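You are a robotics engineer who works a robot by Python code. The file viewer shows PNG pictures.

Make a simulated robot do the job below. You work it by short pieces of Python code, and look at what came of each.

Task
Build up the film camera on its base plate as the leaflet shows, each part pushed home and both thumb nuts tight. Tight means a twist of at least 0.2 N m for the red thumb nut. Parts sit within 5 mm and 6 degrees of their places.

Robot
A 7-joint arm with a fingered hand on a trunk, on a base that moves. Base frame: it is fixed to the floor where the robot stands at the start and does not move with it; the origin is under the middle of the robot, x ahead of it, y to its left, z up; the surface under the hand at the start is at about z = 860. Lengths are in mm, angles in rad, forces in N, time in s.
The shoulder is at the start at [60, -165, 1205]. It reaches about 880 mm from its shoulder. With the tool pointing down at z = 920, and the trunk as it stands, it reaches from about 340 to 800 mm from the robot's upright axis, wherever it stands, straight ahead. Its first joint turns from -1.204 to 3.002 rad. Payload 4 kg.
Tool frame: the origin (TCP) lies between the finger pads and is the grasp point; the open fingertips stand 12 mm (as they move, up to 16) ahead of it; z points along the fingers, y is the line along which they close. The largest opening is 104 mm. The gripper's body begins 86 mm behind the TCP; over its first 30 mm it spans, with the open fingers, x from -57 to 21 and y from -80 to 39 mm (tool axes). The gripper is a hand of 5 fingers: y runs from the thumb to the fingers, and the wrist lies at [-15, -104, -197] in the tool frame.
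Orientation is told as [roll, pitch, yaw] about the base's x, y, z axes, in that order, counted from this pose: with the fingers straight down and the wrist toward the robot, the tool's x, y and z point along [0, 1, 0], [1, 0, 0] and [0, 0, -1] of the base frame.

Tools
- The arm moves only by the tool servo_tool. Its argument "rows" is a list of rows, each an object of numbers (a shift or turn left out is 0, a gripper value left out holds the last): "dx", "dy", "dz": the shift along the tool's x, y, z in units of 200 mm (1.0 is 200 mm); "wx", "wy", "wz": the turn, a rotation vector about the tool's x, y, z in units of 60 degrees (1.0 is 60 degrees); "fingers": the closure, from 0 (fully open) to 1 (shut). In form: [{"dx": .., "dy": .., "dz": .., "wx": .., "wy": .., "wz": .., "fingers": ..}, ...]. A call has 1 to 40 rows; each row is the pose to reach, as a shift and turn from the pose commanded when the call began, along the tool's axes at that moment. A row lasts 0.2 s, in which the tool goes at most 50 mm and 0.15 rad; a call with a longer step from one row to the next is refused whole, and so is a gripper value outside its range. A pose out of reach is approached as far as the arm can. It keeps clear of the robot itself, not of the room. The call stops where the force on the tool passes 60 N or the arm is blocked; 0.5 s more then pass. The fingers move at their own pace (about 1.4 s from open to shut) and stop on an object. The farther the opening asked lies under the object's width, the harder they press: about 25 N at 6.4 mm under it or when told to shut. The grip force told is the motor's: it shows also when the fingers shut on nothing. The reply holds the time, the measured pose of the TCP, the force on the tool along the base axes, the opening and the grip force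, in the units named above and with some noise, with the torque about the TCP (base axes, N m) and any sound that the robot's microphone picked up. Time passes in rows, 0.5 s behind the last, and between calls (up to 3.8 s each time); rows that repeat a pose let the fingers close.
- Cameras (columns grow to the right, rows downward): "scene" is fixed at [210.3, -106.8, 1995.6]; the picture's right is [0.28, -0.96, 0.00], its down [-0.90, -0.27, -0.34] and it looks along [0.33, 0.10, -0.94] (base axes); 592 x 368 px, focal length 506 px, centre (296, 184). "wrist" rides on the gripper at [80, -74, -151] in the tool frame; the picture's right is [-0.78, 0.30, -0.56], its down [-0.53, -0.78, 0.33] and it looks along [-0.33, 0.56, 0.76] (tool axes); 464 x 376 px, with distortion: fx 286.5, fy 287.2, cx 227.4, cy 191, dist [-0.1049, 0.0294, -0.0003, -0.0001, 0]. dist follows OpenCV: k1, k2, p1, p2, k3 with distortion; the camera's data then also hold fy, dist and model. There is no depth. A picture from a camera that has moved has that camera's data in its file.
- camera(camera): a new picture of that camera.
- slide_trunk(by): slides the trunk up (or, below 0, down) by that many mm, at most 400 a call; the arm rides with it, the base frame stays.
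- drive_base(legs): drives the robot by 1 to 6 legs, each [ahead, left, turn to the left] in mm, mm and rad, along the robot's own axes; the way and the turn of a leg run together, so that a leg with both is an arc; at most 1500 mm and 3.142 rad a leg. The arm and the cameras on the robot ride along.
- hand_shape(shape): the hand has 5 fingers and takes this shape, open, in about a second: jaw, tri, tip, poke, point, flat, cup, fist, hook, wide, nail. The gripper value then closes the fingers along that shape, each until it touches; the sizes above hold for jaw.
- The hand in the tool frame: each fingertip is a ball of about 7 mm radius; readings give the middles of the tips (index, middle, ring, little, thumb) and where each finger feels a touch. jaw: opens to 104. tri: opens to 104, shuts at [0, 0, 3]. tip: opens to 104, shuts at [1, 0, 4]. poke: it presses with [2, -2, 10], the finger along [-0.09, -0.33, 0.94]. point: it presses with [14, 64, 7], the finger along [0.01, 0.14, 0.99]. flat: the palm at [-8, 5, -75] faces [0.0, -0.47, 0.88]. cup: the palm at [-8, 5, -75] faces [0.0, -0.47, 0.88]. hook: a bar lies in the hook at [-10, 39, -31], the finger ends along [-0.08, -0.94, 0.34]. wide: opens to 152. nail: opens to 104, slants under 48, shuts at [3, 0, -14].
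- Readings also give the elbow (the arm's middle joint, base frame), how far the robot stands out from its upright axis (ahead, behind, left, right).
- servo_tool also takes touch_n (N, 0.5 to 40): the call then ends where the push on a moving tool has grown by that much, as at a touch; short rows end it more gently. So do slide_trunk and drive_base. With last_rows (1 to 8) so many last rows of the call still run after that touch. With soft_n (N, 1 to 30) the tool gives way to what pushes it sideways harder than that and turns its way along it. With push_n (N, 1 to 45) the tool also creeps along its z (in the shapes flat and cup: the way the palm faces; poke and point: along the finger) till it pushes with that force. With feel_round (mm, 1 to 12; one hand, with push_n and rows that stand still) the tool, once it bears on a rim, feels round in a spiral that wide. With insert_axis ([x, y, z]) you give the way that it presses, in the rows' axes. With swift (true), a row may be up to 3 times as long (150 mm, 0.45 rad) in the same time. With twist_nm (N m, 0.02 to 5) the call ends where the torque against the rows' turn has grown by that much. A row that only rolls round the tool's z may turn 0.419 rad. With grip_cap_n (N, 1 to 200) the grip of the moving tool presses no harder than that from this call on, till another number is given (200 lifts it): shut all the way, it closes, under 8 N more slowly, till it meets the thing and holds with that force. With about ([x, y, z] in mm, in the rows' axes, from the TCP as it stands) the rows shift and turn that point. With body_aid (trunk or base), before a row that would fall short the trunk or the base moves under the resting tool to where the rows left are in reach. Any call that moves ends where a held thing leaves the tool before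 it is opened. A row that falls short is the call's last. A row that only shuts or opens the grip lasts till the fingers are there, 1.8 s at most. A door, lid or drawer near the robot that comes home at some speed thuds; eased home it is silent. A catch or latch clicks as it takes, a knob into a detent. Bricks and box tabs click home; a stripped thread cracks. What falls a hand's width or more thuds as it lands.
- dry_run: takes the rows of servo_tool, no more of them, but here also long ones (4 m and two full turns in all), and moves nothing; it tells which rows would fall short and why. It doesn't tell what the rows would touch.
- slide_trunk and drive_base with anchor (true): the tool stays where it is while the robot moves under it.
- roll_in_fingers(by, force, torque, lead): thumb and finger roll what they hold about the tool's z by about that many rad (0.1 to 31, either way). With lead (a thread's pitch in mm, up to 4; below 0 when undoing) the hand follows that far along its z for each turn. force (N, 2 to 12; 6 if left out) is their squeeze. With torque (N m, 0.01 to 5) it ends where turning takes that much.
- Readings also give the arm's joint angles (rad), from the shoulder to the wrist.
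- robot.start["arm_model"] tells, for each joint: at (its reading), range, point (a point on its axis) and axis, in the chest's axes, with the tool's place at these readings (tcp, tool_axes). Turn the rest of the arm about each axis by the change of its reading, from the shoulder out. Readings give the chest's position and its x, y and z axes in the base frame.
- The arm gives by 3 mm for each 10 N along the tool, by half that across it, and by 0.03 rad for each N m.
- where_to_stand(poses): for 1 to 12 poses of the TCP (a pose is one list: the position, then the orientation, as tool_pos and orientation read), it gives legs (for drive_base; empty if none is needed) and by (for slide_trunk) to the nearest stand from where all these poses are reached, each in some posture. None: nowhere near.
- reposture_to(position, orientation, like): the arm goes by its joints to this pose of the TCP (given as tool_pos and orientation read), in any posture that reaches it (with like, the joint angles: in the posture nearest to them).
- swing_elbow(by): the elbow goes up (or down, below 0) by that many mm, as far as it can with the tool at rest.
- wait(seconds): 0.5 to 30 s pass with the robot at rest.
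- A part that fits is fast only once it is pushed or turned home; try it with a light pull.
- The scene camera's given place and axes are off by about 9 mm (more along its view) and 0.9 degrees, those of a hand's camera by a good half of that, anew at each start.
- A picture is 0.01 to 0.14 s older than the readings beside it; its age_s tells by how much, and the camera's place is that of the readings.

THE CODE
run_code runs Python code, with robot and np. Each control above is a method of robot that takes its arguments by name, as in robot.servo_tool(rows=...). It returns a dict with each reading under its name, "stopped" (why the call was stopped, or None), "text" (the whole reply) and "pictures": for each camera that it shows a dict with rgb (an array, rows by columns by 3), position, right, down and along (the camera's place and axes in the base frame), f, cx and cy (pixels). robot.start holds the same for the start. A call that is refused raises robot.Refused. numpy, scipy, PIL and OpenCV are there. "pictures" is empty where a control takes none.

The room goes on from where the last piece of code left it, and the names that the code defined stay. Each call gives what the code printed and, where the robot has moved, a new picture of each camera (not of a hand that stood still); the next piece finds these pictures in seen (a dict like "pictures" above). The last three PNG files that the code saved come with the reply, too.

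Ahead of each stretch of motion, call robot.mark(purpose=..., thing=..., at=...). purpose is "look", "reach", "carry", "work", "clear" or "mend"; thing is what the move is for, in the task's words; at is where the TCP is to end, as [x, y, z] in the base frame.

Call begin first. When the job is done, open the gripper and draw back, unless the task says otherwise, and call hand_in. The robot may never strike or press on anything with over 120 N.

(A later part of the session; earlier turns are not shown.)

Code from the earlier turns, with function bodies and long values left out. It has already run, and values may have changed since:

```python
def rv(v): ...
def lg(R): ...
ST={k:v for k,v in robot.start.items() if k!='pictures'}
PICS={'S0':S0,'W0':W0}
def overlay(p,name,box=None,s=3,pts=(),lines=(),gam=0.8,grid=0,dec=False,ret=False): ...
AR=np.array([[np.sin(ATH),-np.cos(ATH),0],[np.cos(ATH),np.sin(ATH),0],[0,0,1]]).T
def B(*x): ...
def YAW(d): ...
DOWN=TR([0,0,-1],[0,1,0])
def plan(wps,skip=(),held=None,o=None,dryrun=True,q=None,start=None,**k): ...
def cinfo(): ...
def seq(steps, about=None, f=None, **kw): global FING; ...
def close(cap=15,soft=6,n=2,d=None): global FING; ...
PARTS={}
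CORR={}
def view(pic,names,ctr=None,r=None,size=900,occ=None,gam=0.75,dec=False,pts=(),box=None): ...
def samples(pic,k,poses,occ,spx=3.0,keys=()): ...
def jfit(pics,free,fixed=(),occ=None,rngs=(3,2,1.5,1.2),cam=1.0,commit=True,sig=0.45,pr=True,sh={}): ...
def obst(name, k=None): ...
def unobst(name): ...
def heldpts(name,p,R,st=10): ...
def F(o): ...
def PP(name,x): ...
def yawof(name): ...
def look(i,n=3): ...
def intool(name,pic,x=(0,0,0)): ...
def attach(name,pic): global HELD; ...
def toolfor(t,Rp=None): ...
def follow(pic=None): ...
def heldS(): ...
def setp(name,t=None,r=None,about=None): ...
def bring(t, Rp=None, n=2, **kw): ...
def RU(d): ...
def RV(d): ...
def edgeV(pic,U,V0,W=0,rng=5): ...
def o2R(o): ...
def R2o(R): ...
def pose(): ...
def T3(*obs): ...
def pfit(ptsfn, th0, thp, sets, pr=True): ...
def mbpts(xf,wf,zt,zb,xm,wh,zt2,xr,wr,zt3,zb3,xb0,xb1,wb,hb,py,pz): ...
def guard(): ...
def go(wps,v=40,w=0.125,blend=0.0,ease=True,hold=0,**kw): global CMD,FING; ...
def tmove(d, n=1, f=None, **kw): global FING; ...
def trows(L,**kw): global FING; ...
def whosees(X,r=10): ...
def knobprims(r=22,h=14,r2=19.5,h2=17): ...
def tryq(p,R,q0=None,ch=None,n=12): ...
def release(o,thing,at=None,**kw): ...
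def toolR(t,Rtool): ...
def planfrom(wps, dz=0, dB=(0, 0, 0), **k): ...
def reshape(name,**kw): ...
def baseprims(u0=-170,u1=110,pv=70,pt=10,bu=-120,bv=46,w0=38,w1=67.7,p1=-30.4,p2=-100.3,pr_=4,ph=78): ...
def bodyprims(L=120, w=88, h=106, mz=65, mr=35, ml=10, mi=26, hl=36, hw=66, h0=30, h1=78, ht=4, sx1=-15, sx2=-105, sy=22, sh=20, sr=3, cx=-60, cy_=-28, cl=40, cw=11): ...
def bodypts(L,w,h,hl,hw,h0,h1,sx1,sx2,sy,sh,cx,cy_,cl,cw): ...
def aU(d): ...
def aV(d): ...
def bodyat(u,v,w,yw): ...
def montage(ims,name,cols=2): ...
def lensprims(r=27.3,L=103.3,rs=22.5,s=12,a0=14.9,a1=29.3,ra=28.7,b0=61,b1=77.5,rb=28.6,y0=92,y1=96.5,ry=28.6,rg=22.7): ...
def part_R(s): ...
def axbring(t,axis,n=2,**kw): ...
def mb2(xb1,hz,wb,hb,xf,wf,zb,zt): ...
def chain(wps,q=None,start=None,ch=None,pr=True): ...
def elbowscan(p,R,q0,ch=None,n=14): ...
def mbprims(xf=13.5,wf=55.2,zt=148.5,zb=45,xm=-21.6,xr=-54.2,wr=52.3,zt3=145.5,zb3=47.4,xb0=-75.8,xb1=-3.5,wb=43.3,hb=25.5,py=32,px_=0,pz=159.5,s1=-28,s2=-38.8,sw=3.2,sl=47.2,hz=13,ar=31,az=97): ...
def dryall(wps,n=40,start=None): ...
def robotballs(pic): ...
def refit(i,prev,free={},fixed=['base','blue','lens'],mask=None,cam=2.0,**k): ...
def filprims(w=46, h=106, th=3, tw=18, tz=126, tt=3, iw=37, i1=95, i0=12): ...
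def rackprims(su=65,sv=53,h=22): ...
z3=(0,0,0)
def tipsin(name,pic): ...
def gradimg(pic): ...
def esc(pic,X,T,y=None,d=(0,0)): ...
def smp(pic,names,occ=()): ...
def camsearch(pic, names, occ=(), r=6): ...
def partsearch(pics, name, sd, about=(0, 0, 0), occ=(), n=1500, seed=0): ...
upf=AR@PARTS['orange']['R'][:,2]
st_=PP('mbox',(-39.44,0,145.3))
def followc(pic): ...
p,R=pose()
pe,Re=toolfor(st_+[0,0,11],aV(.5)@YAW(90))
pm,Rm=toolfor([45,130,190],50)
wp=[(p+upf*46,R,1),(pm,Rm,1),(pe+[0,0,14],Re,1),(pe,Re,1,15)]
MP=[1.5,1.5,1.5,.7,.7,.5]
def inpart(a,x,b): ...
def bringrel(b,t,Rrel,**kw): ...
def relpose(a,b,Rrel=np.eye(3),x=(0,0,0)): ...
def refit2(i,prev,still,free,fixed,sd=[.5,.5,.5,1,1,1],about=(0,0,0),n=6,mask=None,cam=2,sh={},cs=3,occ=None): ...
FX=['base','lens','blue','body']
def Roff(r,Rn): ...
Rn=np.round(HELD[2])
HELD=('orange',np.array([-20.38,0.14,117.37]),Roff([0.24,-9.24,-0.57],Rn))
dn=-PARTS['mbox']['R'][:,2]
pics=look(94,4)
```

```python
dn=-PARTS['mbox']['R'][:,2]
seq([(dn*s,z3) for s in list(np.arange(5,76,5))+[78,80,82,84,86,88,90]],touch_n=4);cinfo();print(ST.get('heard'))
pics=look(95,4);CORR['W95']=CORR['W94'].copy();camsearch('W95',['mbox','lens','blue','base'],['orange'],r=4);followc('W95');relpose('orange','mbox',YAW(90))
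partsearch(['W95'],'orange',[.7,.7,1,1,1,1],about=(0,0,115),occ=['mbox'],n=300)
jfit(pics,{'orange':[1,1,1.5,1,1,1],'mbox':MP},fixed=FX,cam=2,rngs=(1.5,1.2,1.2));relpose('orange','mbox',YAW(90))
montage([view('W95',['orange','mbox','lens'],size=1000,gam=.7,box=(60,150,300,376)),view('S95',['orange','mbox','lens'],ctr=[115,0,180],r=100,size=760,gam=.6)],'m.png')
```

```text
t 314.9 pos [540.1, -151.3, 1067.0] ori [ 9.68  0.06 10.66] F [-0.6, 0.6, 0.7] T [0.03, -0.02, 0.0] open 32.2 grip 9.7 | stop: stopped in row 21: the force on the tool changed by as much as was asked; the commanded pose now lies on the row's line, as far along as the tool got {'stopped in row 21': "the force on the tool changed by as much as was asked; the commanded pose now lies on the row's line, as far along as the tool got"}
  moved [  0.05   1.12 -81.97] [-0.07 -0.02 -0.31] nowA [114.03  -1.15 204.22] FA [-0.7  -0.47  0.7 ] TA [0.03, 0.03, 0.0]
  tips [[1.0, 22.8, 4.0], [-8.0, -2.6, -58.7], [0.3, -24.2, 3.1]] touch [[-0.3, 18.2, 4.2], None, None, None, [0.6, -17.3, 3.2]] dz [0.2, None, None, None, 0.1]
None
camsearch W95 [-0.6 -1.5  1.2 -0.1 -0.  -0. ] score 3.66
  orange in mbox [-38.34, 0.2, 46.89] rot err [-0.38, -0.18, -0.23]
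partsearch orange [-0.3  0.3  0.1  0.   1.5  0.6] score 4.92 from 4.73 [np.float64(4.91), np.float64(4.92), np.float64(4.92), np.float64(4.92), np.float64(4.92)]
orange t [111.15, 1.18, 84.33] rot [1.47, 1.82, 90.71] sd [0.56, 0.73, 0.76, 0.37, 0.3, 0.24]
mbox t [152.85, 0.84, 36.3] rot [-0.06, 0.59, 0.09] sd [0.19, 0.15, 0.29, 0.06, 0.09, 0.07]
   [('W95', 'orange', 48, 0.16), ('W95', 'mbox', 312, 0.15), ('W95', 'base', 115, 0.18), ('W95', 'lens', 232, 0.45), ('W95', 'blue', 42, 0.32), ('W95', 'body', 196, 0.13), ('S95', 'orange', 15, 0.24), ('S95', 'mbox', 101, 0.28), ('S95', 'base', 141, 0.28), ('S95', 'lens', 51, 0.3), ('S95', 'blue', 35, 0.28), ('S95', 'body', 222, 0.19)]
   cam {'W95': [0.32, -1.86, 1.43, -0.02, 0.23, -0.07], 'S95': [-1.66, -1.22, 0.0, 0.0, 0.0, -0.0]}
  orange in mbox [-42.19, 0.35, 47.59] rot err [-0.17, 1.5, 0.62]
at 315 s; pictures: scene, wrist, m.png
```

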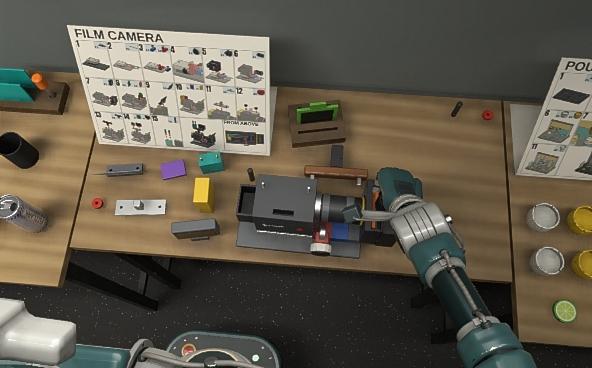

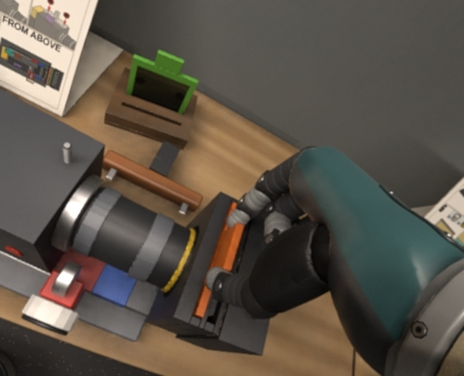

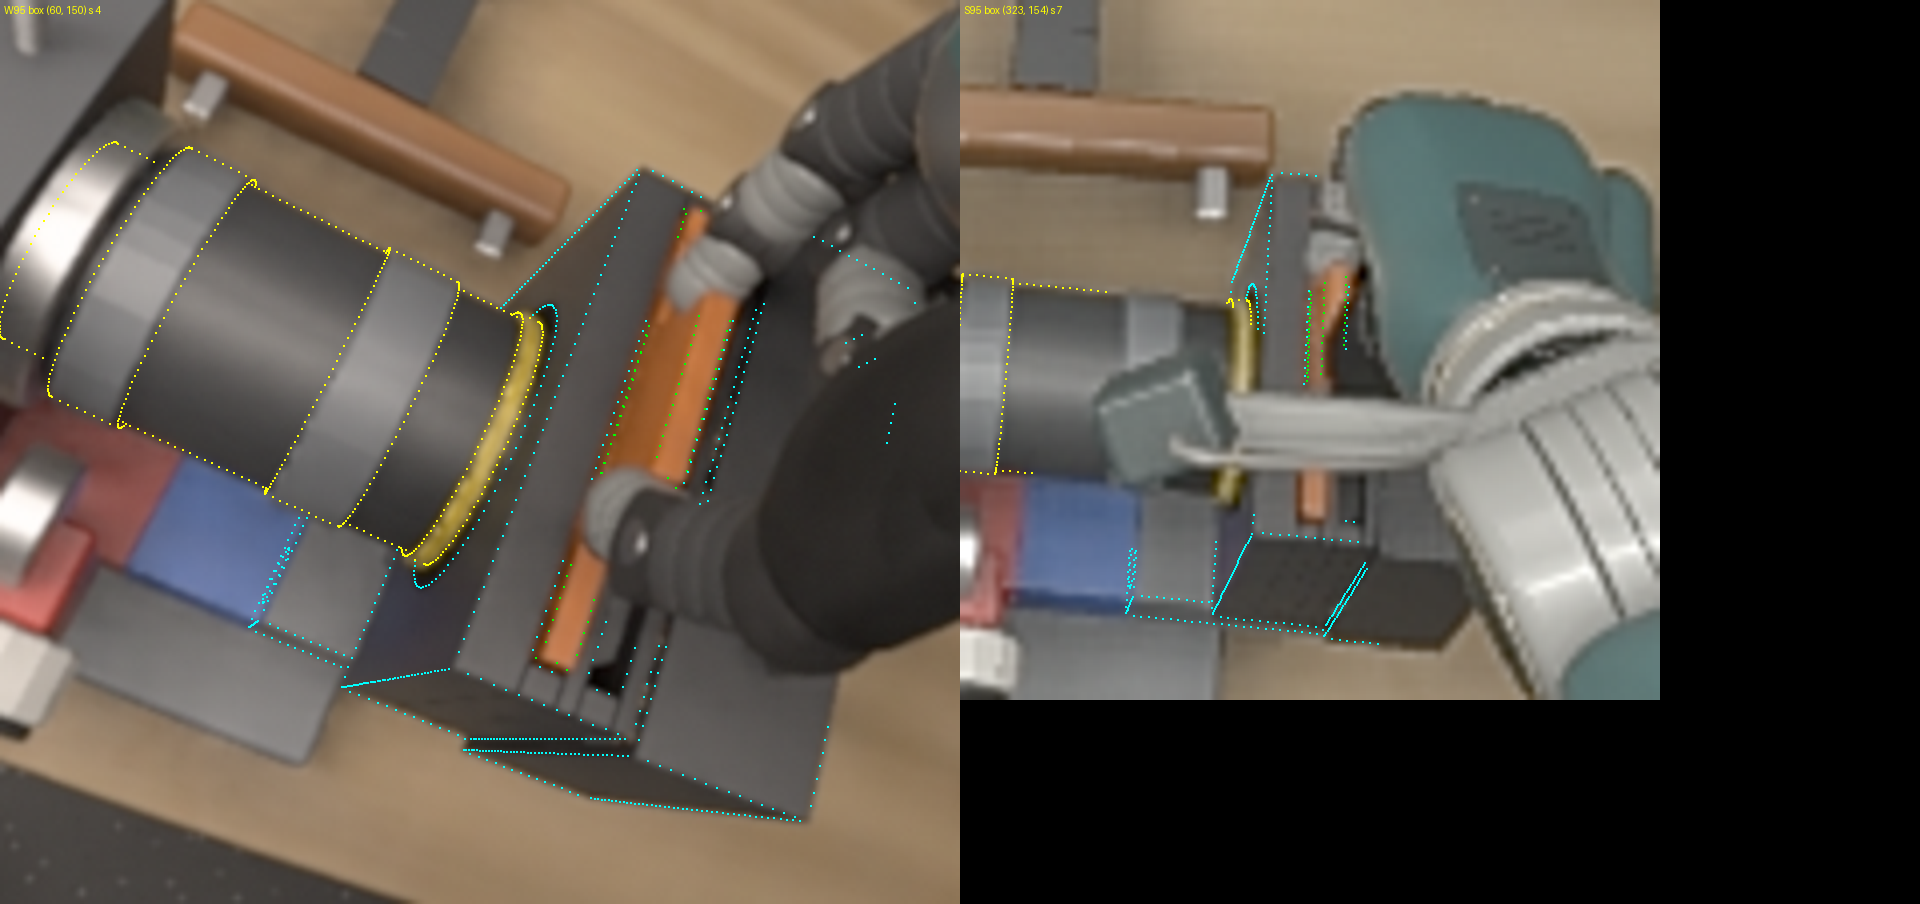

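```python
robot.mark(purpose='work',thing='orange filter',at=(pose()[0]+[0,0,-2]).round().tolist())
seq([(dn*s,z3) for s in (0,1.5,3,4.5,6,7.5)],touch_n=9,grip_cap_n=14);cinfo();print(ST.get('heard'))
```

```text
t 316.6 pos [540.2, -151.4, 1066.5] ori [ 9.74 -0.29 10.6 ] F [-0.8, 1.5, 4.3] T [0.03, -0.03, -0.01] open 29.9 grip 13.9 | stop: stopped in row 6: the force on the tool changed by as much as was asked; the commanded pose now lies on the row's line, as far along as the tool got {'stopped in row 6': "the force on the tool changed by as much as was asked; the commanded pose now lies on the row's line, as far along as the tool got"}
  moved [1.18 0.37 0.15] [ 0.27 -0.01 -0.08] nowA [115.22  -0.78 204.37] FA [-1.63 -0.49  4.3 ] TA [0.04, 0.02, -0.01]
  tips [[1.0, 22.8, 4.0], [-8.0, -2.6, -58.7], [0.3, -24.2, 3.1]] touch [[0.1, 17.7, 3.7], None, None, None, [0.3, -18.4, 3.7]] dz [-0.3, None, None, None, 0.6]
None
at 317 s; pictures: scene, wrist
```

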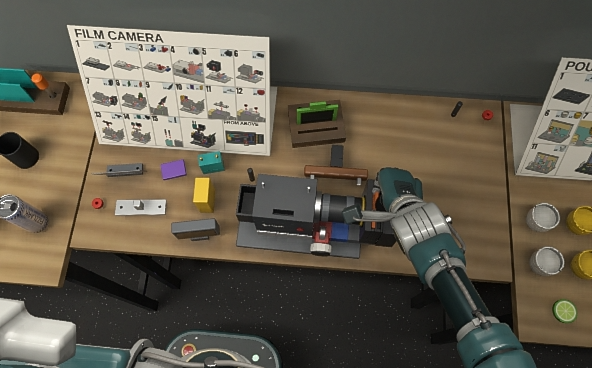

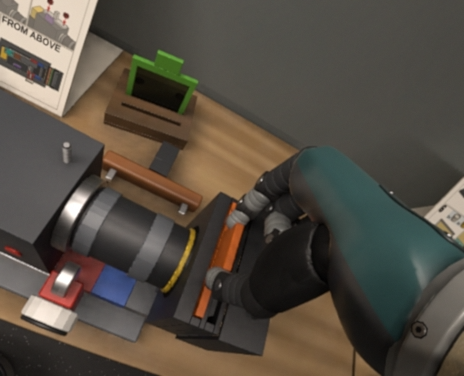

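```python
PARTS['orange']['t']=PP('mbox',(-39.44,0,47.2));PARTS['orange']['R']=PARTS['mbox']['R']@YAW(90);obst('orange');obst('mbox')
setp('green',[-16.8,250.3,4],[4.3,.4,12.2]);obst('green')
p,R=pose()
Rg=AR@YAW(12.3)@aU(12)@AR.T@YAW(-90)@DOWN
pg=B(PP('green',(0,0,118.5)));upf=AR@PARTS['green']['R'][:,2]
wp=[(p+[0,0,32],R,F(54),16),(B(50,130,225),rv(0.6*lg(Rg@R.T))@R,F(54)),(pg+upf*26,Rg,F(54))]
ps,qs=plan(wp,blend=1.5,o=54)
```

```text
rows 16 err 0.0 q [0.99, 0.55, -1.11, 1.26, 0.4, -1.63, 2.03] margin [1.87, 0.8, 1.39, 0.44, 1.53, 0.38, 0.98] elbowA [  64.22 -108.87  356.22]
clear: [('orange#1', 6, 'row0', 's0'), ('orange#0', 12, 'row0', 's0'), ('mbox#1', 14, 'row0', 's0'), ('green#1', 15, 'row15', 's0'), ('mbox#0', 19, 'row0', 's12')]
every row is in reach
at 317 s; pictures: scene, wrist
```

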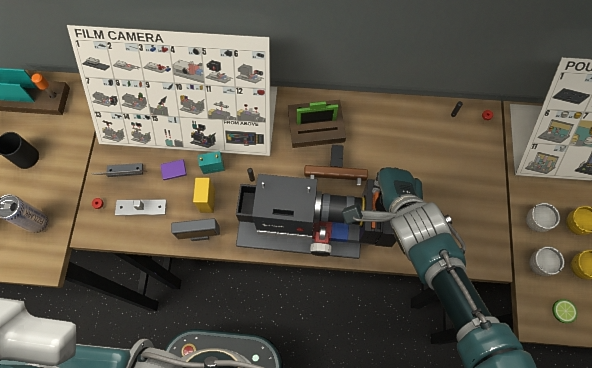

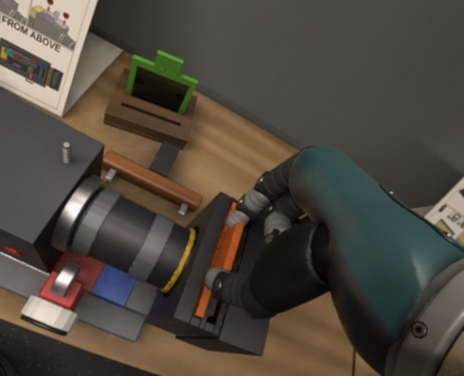

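```python
release(54,'orange filter',at=p+[0,0,32])
robot.mark(purpose='reach',thing='green filter',at=pg.round().tolist())
go(wp,blend=1.5)
pics=look(96,4);camsearch('W96',['green','rack'],r=4)
jfit(pics[:1],{'green':[.7,.7,.3,.5,.2,.3]},fixed=['rack'],cam=1.0,rngs=(1.5,1.2))
c_,Rt=intool('green','W96',(0,0,115.5));print(c_,np.round(Rt,3),ST['fingertips'])
p,R=pose();print('kin',(B(PP('green',(0,0,115.5)))-p)@R)
montage([view('W96',['green','rack'],size=1000,gam=.7,box=(60,150,300,376))],'m.png')
```

```text
t 319.4 pos [540.9, -152.1, 1065.9] ori [ 9.85 -0.17 10.49] F [0.0, 0.0, 0.5] T [0.01, -0.01, 0.01] open 54.5 grip 0.1 | stop: None 
  tips [[0.2, 34.4, 3.5], [-7.4, -2.3, -46.9], [-24.5, -6.9, -55.6], [-36.0, -8.0, -62.3], [-1.3, -36.0, 4.1]]
t 322.7 pos [750.8, 22.2, 1010.6] ori [ 11.8   -0.34 -66.29] F [0.1, 0.9, 0.0] T [-0.01, -0.03, 0.03] open 54.6 grip 0.0 | stop: None 
  atA [-16.33 238.97 147.09] errA [-1.68 -0.68 -1.01] [-0.1  -0.39  0.19] FA [-0.86  0.27  0.  ] q [0.99, 0.557, -1.119, 1.29, 0.398, -1.644, 2.04]
camsearch W96 [-1.   0.2 -0.3  0.   0.   0. ] score 3.58
green t [-17.23, 250.21, 3.86] rot [4.24, 0.31, 12.13] sd [0.27, 0.22, 0.28, 0.17, 0.16, 0.11]
   [('W96', 'green', 203, 0.22), ('W96', 'rack', 145, 0.14)]
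   cam {'W96': [-0.08, 0.2, 0.05, -0.01, 0.17, 0.15]}
[-2.6   1.58 27.61] [[-0.    0.99  0.13]
 [ 1.    0.    0.01]
 [ 0.01  0.13 -0.99]] [[0.2, 34.4, 3.5], [-7.4, -2.3, -46.9], [-24.5, -6.9, -55.6], [-36.0, -8.0, -62.3], [-1.3, -36.0, 4.1]]
kin [-3.17  1.05 27.99]
at 323 s; pictures: scene, wrist, m.png
```

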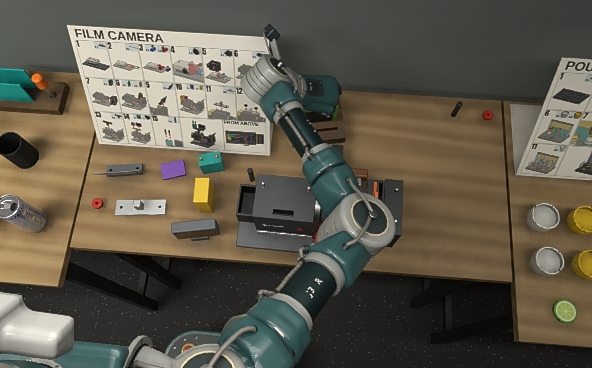

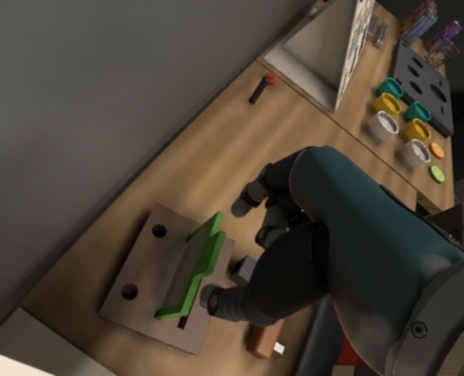

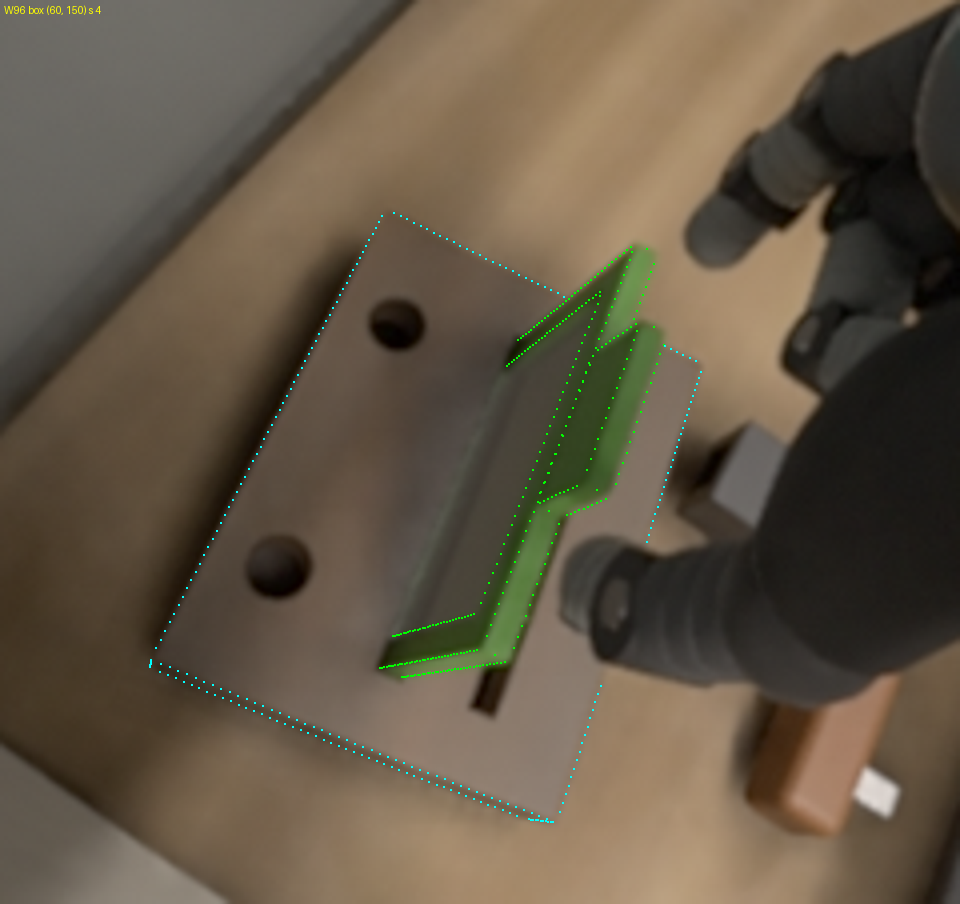

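```python
d=np.array([-3.4,1.0,24.0])
trows([(*(d*s),F(o)) for s,o in((.3,54),(.65,50),(.9,48),(1,48))],touch_n=3)
pics=look(97,4);CORR['W97']=CORR['W96'].copy();camsearch('W97',['green','rack'],r=4)
jfit(pics[:1],{'green':[.3,.3,.3,.3,.2,.3]},fixed=['rack'],cam=1.0,rngs=(1.5,1.2))
tipsin('green','W97');c_,Rt=intool('green','W97',(0,0,115.5));print(c_)
```

```text
t 324.2 pos [751.7, 21.8, 986.0] ori [ 11.8   -0.34 -66.12] F [0.4, 0.2, 1.2] T [0.0, -0.01, 0.0] open 47.8 grip 0.0 | stop: None 
camsearch W97 [-1.4 -0.7 -0.3 -0.   0.2  0.2] score 3.51
green t [-17.16, 250.01, 3.72] rot [4.07, 0.33, 12.27] sd [0.2, 0.16, 0.27, 0.13, 0.13, 0.11]
   [('W97', 'green', 201, 0.22), ('W97', 'rack', 156, 0.13)]
   cam {'W97': [-0.92, 0.1, 1.1, -0.17, 0.28, 0.14]}
tips in green [[29.7, -2.0, 115.4], [-32.4, -2.4, 116.0]] touch []
[1.5  1.23 3.83]
at 324 s; pictures: scene, wrist
```

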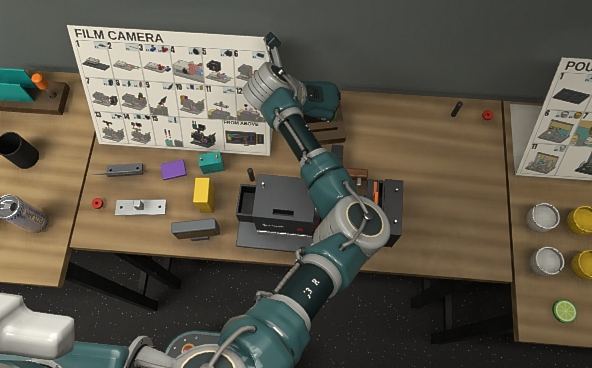

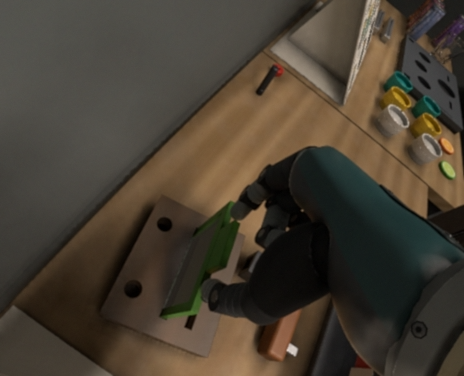

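```python
close(soft=6,d=(0.5,0,0))
pics=look(98,4);CORR['W98']=CORR['W97'].copy();camsearch('W98',['rack'],['green'],r=3)
partsearch(['W98'],'green',[1,1,.5,1.5,.7,1],about=(0,0,15),occ=['rack'],n=500)
jfit(['W98'],{'green':[1,1,.5,2,1,2]},fixed=['rack'],cam=1.0,rngs=(1.5,1.2))
tipsin('green','W98');attach('green','W98')
montage([view('W98',['green','rack'],size=1000,gam=.7,box=(60,150,300,376))],'m.png')
```

```text
t 326.1 pos [751.8, 24.5, 985.9] ori [ 11.86  -0.4  -66.23] F [0.0, -1.0, 0.5] T [0.02, -0.01, -0.01] open 31.5 grip 5.8 | stop: None 
  tips [[-0.5, 23.0, 4.0], [-8.6, -2.6, -54.0], [0.3, -24.9, 2.9]] touch [[-0.1, 17.7, 4.2], None, None, None, [0.4, -17.5, 2.4]] dz [0.2, None, None, None, -0.5]
camsearch W98 [ 1.1  0.3  1.6 -0.2  0.3  0.1] score 3.58
partsearch green [-0.7 -0.4 -0.  -0.  -0.6  0. ] score 3.60 from 3.05 [np.float64(3.6), np.float64(3.6), np.float64(3.6), np.float64(3.6), np.float64(3.6)]
green t [-16.72, 249.37, 3.41] rot [3.83, -0.51, 12.56] sd [0.34, 0.25, 0.45, 0.19, 0.24, 0.13]
   [('W98', 'green', 184, 0.19), ('W98', 'rack', 156, 0.13)]
   cam {'W98': [-0.0, -0.08, 1.06, -0.14, 0.06, 0.15]}
tips in green [[22.6, -0.9, 116.1], [-25.3, -0.1, 117.6]] touch [[17.3, -0.4, 116.0], [-17.9, -0.1, 118.0]]
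held green at [-16.46   1.07 119.11] rot off deg [-0.33 -8.29 -0.18]
at 326 s; pictures: scene, wrist, m.png
```

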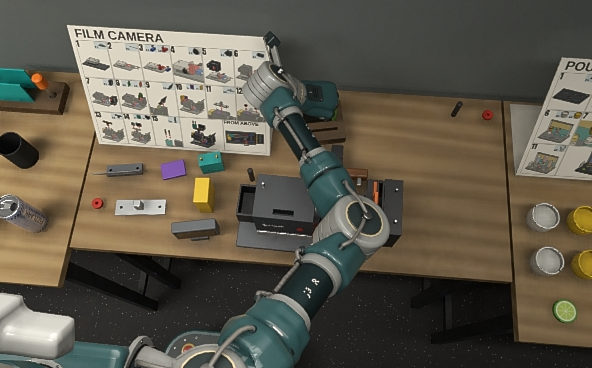

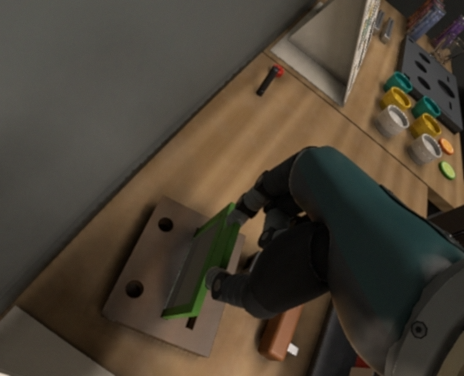

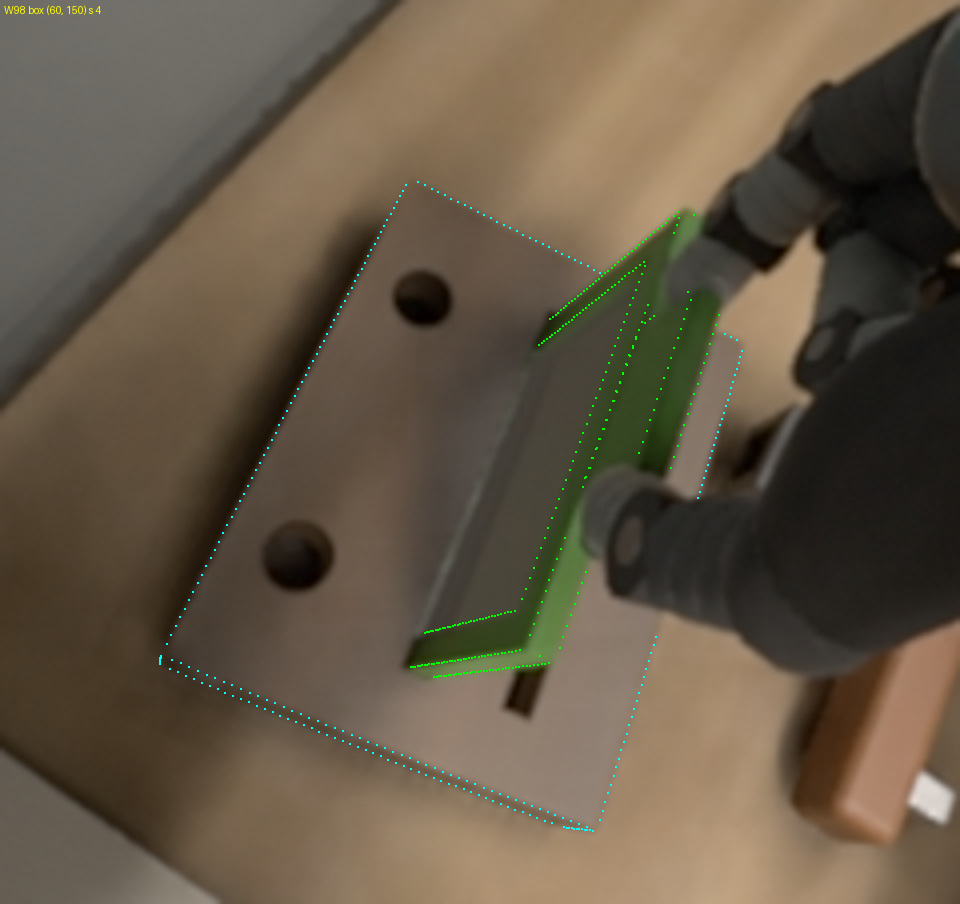

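```python
unobst('green');p,R=pose();upf=AR@PARTS['green']['R'][:,2];u=R.T@upf
st_=PP('mbox',(-28.49,0,145.3));Rs=PARTS['mbox']['R']@YAW(90)
pe,Re=toolfor(st_+[4,0,12],Rs);pm,Rm=toolfor([65,140,205],55)
robot.mark(purpose='carry',thing='green filter',at=toolfor(PP('mbox',(-28.49,0,47.2)),Rs)[0].round().tolist())
ps,qs=plan([(p+upf*80,R,1),(pm,Rm,1),(pe+AR@[4,0,36],Re,1),(pe,Re,1,15)],held=heldS(),o=34,blend=1.5,skip=['rack#0','table'])
trows([(*(u*s),1) for s in (0,4,9,14,19,24,29,34)],grip_cap_n=9,touch_n=4);cinfo()
assert not ST['stopped'] and ST['opening']>28
p,R=pose()
go([(p+upf*46,R,1),(pm,Rm,1),(pe+AR@[4,0,36],Re,1),(pe,Re,1,15)],blend=1.5);cinfo()
pics=look(99,6)
camsearch('W99',['mbox','lens','blue','base','orange'],['green'],r=5);followc('W99')
partsearch(['W99'],'green',[.7,.7,.5,1,2,1.5],about=(0,0,115),occ=['mbox','orange'])
jfit(pics,{'green':[1,1,.7,2,2,2],'mbox':MP},fixed=FX,occ=FX+['mbox','orange','green'],cam=2,rngs=(1.5,1.2,1.2))
tipsin('green','W99');attach('green','W99');relpose('green','mbox',YAW(90))
montage([view('W99',['green','mbox','orange'],occ=['lens'],size=1000,gam=.7,box=(60,150,300,376)),view('S99',['green','mbox','orange'],ctr=[115,0,220],r=100,size=760,gam=.6)],'m.png')
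```

```text
rows 17 err 0.0 q [0.96, 1.84, -1.1, 2.05, 1.61, -0.74, 0.32] margin [1.88, 0.72, 1.45, 0.47, 1.21, 0.27, 0.96] elbowA [ 235.09 -412.97  562.63]
clear: [('mbox#0', 8, 'row16', 's30'), ('orange#1', 8, 'row16', 's43'), ('mbox#1', 11, 'row16', 's30'), ('orange#0', 12, 'row16', 's46'), ('mbox#4', 19, 'row15', 's24')]
every row is in reach

t 328.0 pos [749.8, 21.3, 1019.3] ori [ 11.8   -0.46 -66.12] F [0.4, 0.1, -1.1] T [0.0, 0.02, 0.0] open 30.1 grip 9.0 | stop: None 
  tips [[1.7, 21.7, 3.6], [-9.2, -2.6, -59.1], [0.2, -23.2, 2.7]] touch [[1.4, 17.7, 3.6], None, None, None, [-0.3, -18.6, 3.1]] dz [0.0, None, None, None, 0.4]
t 331.7 pos [546.1, -167.8, 1176.3] ori [ 9.05  0.29 10.77] F [-0.2, 0.1, -1.0] T [0.02, 0.01, -0.02] open 29.8 grip 8.6 | stop: None 
  atA [131.19   0.61 314.14] errA [-0.79 -0.11  0.02] [ 0.17  0.32 -0.41] FA [-0.14 -0.18 -1.  ] q [0.953, 1.827, -1.087, 2.059, 1.583, -0.742, 0.361]
  tips [[1.7, 21.7, 3.6], [-9.2, -2.6, -59.1], [1.0, -23.2, 3.8]] touch [[1.2, 18.0, 3.7], None, None, None, [1.1, -17.9, 3.3]] dz [0.1, None, None, None, -0.5]
camsearch W99 [-0.8 -2.8 -0.5  0.   0.   0. ] score 3.72
partsearch green [-0.4 -0.1  0.  -0.6 -0.2 -0.5] score 3.69 from 3.55 [np.float64(3.66), np.float64(3.69), np.float64(3.69), np.float64(3.69), np.float64(3.69)]
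green t [128.19, 1.48, 193.95] rot [0.35, 0.7, 89.04] sd [0.12, 0.21, 0.46, 0.14, 0.08, 0.09]
mbox t [152.77, 0.42, 37.07] rot [0.1, 0.65, 0.1] sd [0.22, 0.21, 0.56, 0.09, 0.1, 0.09]
   [('W99', 'green', 241, 0.17), ('W99', 'mbox', 253, 0.22), ('W99', 'base', 110, 0.13), ('W99', 'lens', 180, 0.41), ('W99', 'blue', 28, 0.34), ('W99', 'body', 163, 0.19), ('S99', 'green', 80, 0.2), ('S99', 'mbox', 144, 0.25), ('S99', 'base', 141, 0.26), ('S99', 'lens', 96, 0.34), ('S99', 'blue', 37, 0.29), ('S99', 'body', 223, 0.2)]
   cam {'W99': [-0.84, -2.6, 2.25, -0.01, 0.05, -0.14], 'S99': [-1.64, -1.34, 0.59, 0.0, 0.0, -0.0]}
tips in green [[22.2, 0.4, 115.4], [-22.7, -0.7, 115.0]] touch [[18.5, -0.1, 115.2], [-17.4, -0.6, 115.6]]
held green at [-15.79  -0.59 117.64] rot off deg [ 0.   -8.64  0.55]
  green in mbox [-26.36, 1.37, 156.59] rot err [-0.31, 0.02, -1.07]
at 332 s; pictures: scene, wrist, m.png
```

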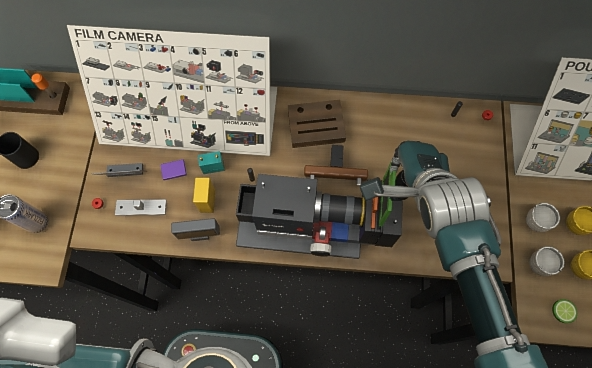

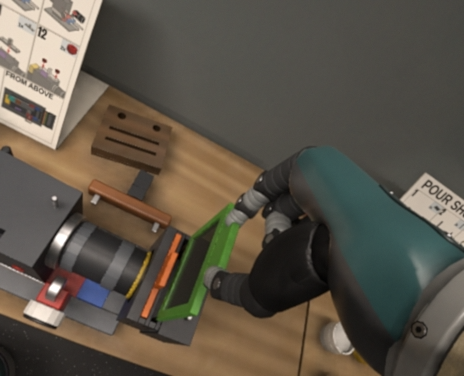

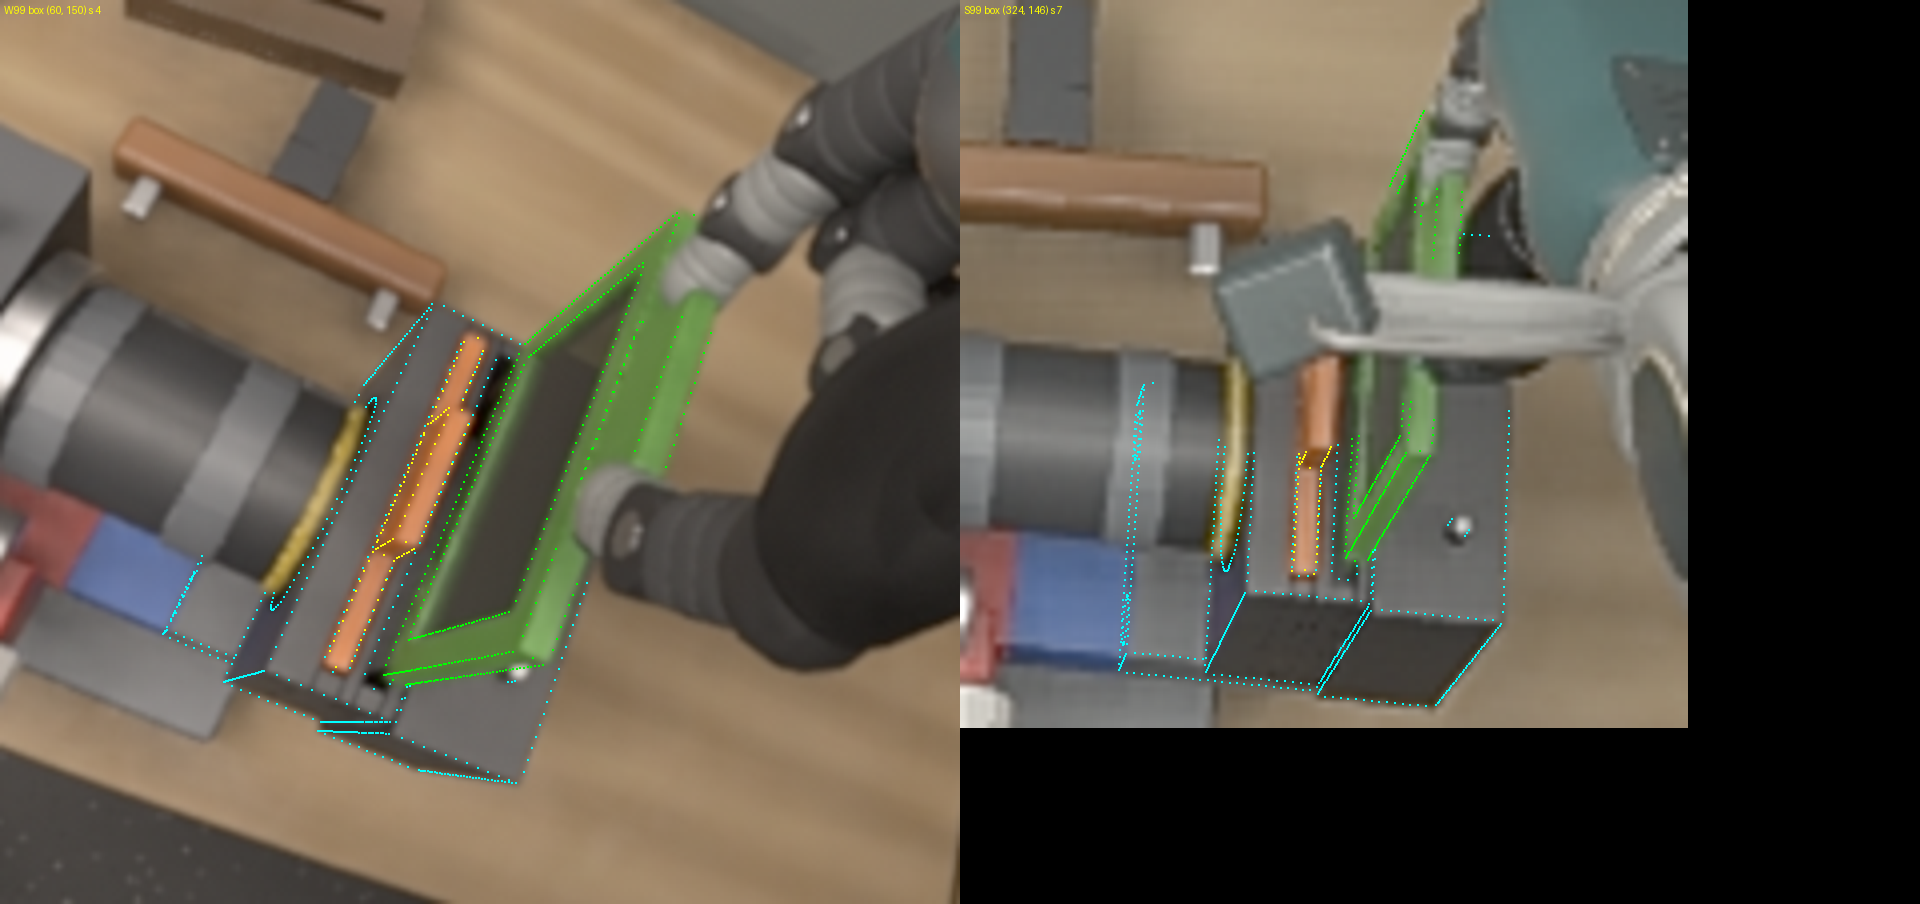

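```python
bringrel('mbox',(-28.49,0,148.3),YAW(90),n=2)
def recheck(i,prev,still,n=4,cam=2,r=3,fixed=None):
    # held part kept rigid in the hand; only this picture's correction is fitted on the standing parts
    pics=look(i,n);nm=HELD[0];CORR[pics[0]]=CORR[prev].copy();followc(pics[0]);camsearch(pics[0],still,[nm],r=r);followc(pics[0])
    jfit(pics[:1],{still[0]:[.01]*6},fixed=still[1:],occ=still+[nm],cam=cam,rngs=(1.5,1.2));followc(pics[0]);return pics
pics=recheck(100,'W99',['mbox','lens','blue','base','orange','body']);relpose('green','mbox',YAW(90))
montage([view('W100',['green','mbox'],occ=['orange','lens'],size=1000,gam=.7,box=(110,200,240,360)),overlay('W100','',box=(110,200,240,360),s=7,gam=.6,ret=True)],'m.png')
```

```text
t 332.6 pos [541.6, -166.6, 1167.9] ori [ 9.11  0.   11.8 ] F [-0.1, 0.2, -0.2] T [0.01, 0.0, 0.01] open 29.8 grip 8.8 | stop: None 
  moved [-1.43 -2.99 -7.95] [ 0.11 -0.22  1.08] nowA [129.43  -3.37 306.84] FA [-0.22 -0.06 -0.2 ] TA [0.0, 0.01, 0.01]
camsearch W100 [-0.6 -3.7  2.  -0.   0.  -0.1] score 4.32
mbox t [152.77, 0.42, 37.07] rot [0.1, 0.65, 0.1] sd [0.01, 0.01, 0.01, 0.01, 0.01, 0.01]
   [('W100', 'mbox', 247, 0.26), ('W100', 'lens', 185, 0.46), ('W100', 'blue', 29, 0.39), ('W100', 'base', 97, 0.17), ('W100', 'orange', 67, 0.22), ('W100', 'body', 169, 0.22)]
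   cam {'W100': [-0.05, -2.24, 2.68, -0.23, 0.08, -0.14]}
  green in mbox [-27.86, -0.69, 148.55] rot err [0.01, -0.24, 0.02]
at 333 s; pictures: scene, wrist, m.png
```

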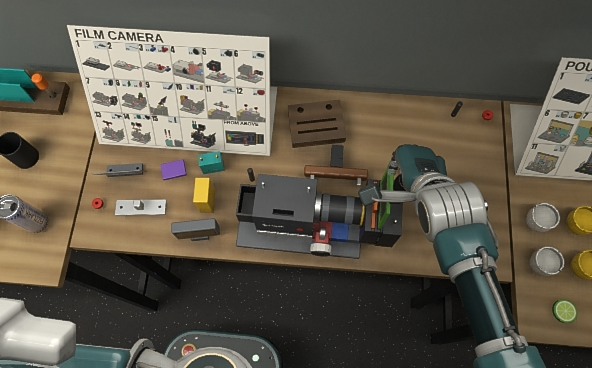

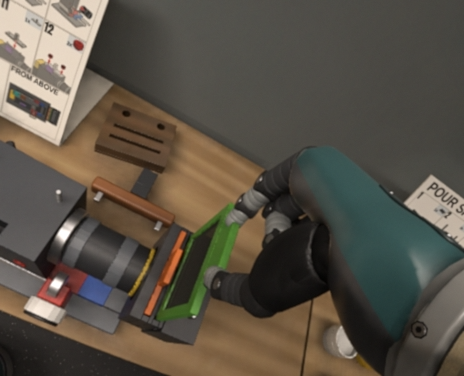

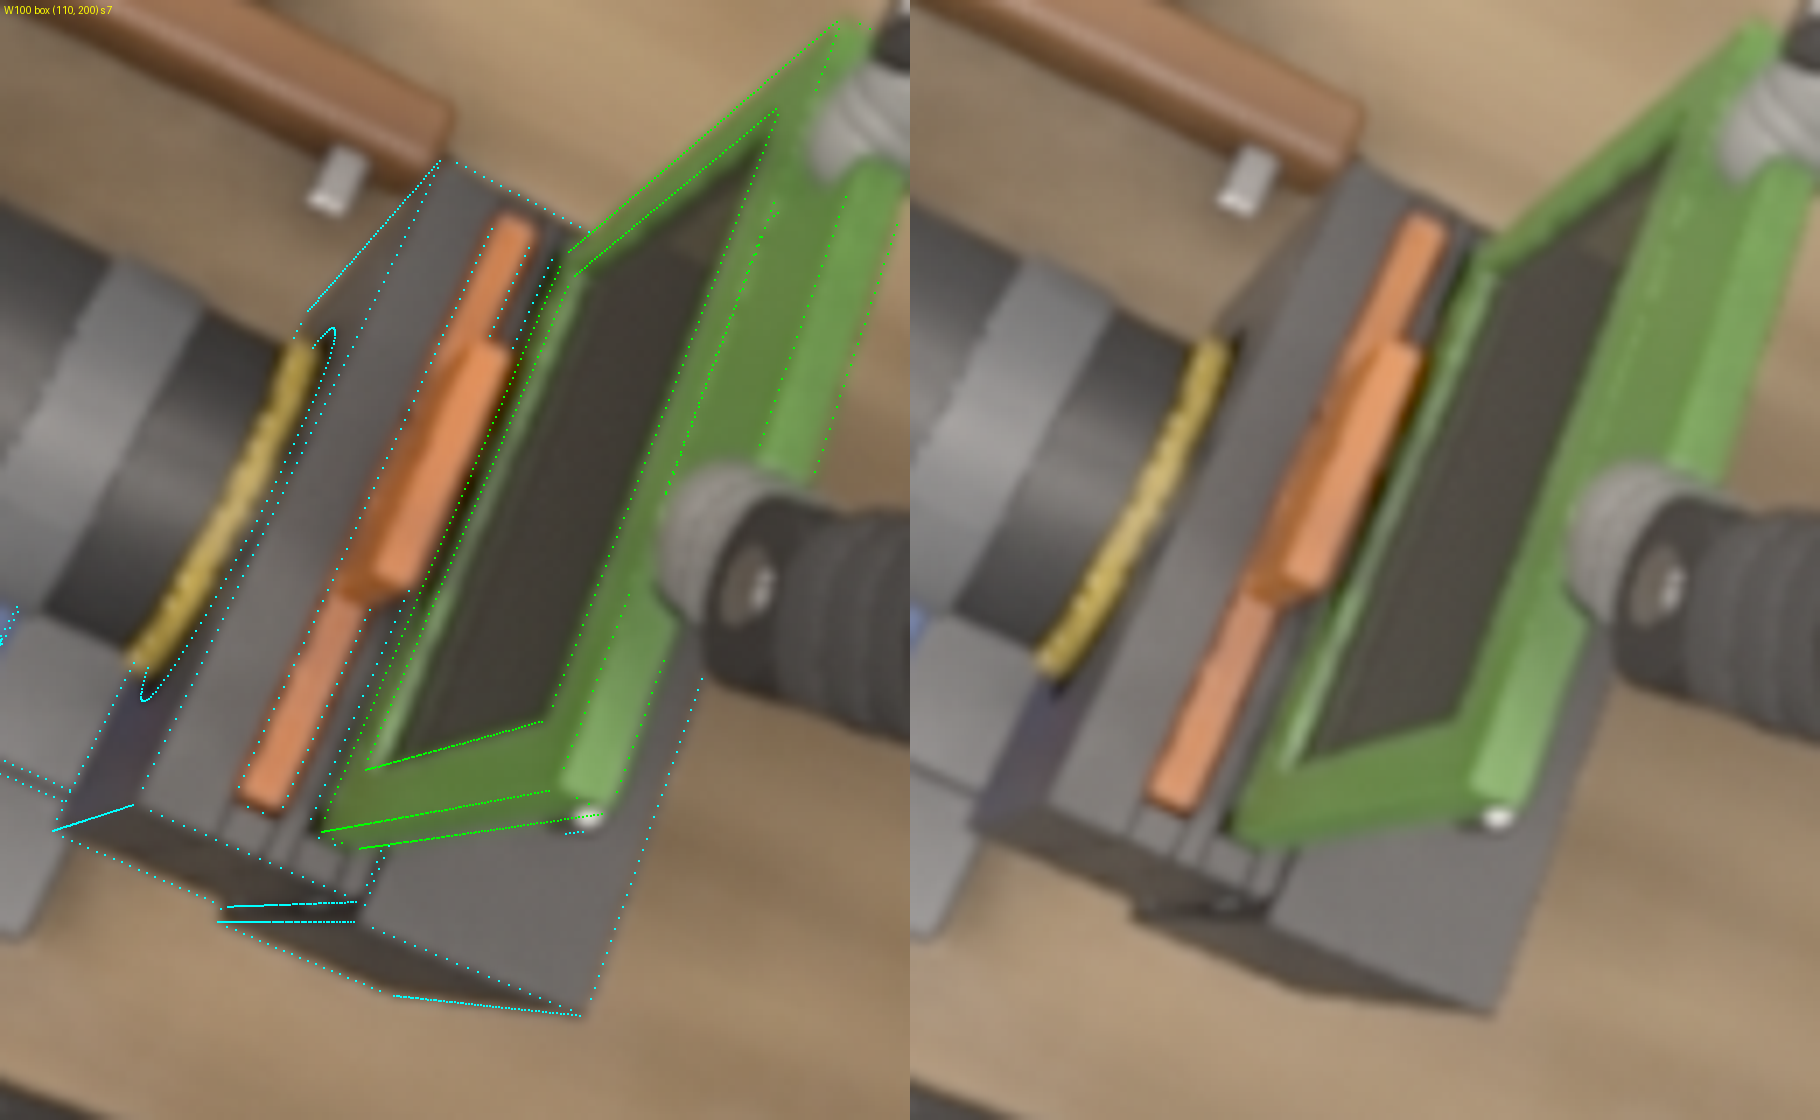

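```python
dn=-PARTS['mbox']['R'][:,2];c0_=np.array([-0.5,0.6,0])
seq([(c0_+dn*s,z3) for s in (1.5,3.5,5.5,8,11,15,20)],touch_n=1.8);cinfo()
if not ST['stopped']:
    seq([(dn*s,z3) for s in list(np.arange(5,76,5))+[78,80,81.5,83,84.5,86,87.5,89]],touch_n=7,grip_cap_n=12);cinfo();print(ST.get('heard'))
pics=recheck(101,'W100',['mbox','lens','blue','base','orange','body']);relpose('green','mbox',YAW(90))
montage([view('W101',['green','mbox'],occ=['orange','lens'],size=1000,gam=.7,box=(60,150,300,376)),view('S101',[],ctr=[115,0,180],r=100,size=760,gam=.6)],'m.png')
```

```text
t 334.5 pos [544.0, -165.0, 1146.6] ori [ 9.11  0.   11.8 ] F [0.9, 0.6, -1.3] T [0.0, -0.04, -0.02] open 29.8 grip 8.9 | stop: None 
  moved [ -0.89   2.62 -22.74] [0.   0.05 0.03] nowA [128.54  -0.75 284.09] FA [-0.41  1.   -1.3 ] TA [0.04, -0.01, -0.02]
  tips [[1.7, 21.7, 3.6], [-9.2, -2.6, -59.1], [1.0, -23.2, 3.8]] touch [[0.4, 18.3, 3.8], None, None, None, [0.3, -18.6, 3.0]] dz [0.2, None, None, None, -0.8]
t 339.3 pos [544.6, -164.5, 1067.8] ori [ 9.05 -0.17 11.69] F [-0.8, -1.2, 2.9] T [-0.02, 0.02, -0.01] open 30.9 grip 12.3 | stop: stopped in row 21: the force on the tool changed by as much as was asked; the commanded pose now lies on the row's line, as far along as the tool got {'stopped in row 21': "the force on the tool changed by as much as was asked; the commanded pose now lies on the row's line, as far along as the tool got"}
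  moved [ -0.88  -0.63 -78.9 ] [ 0.04 -0.05 -0.18] nowA [127.66  -1.38 205.19] FA [ 1.02 -1.02  2.9 ] TA [-0.02, -0.02, -0.01]
  tips [[1.7, 21.7, 3.6], [-9.2, -2.6, -59.1], [0.7, -23.6, 3.1]] touch [[1.0, 17.3, 3.9], None, None, None, [0.9, -18.9, 2.4]] dz [0.3, None, None, None, -0.7]
None
camsearch W101 [-0.5 -2.1  2.7 -0.2  0.1 -0.1] score 4.19
mbox t [152.78, 0.43, 37.07] rot [0.09, 0.66, 0.1] sd [0.01, 0.01, 0.01, 0.01, 0.01, 0.01]
   [('W101', 'mbox', 316, 0.23), ('W101', 'lens', 223, 0.39), ('W101', 'blue', 35, 0.31), ('W101', 'base', 93, 0.22), ('W101', 'orange', 89, 0.26), ('W101', 'body', 181, 0.23)]
   cam {'W101': [0.73, -1.06, 1.57, -0.36, 0.25, 0.06]}
  green in mbox [-28.11, 0.51, 48.34] rot err [0.19, -0.41, -0.32]
at 339 s; pictures: scene, wrist, m.png
```

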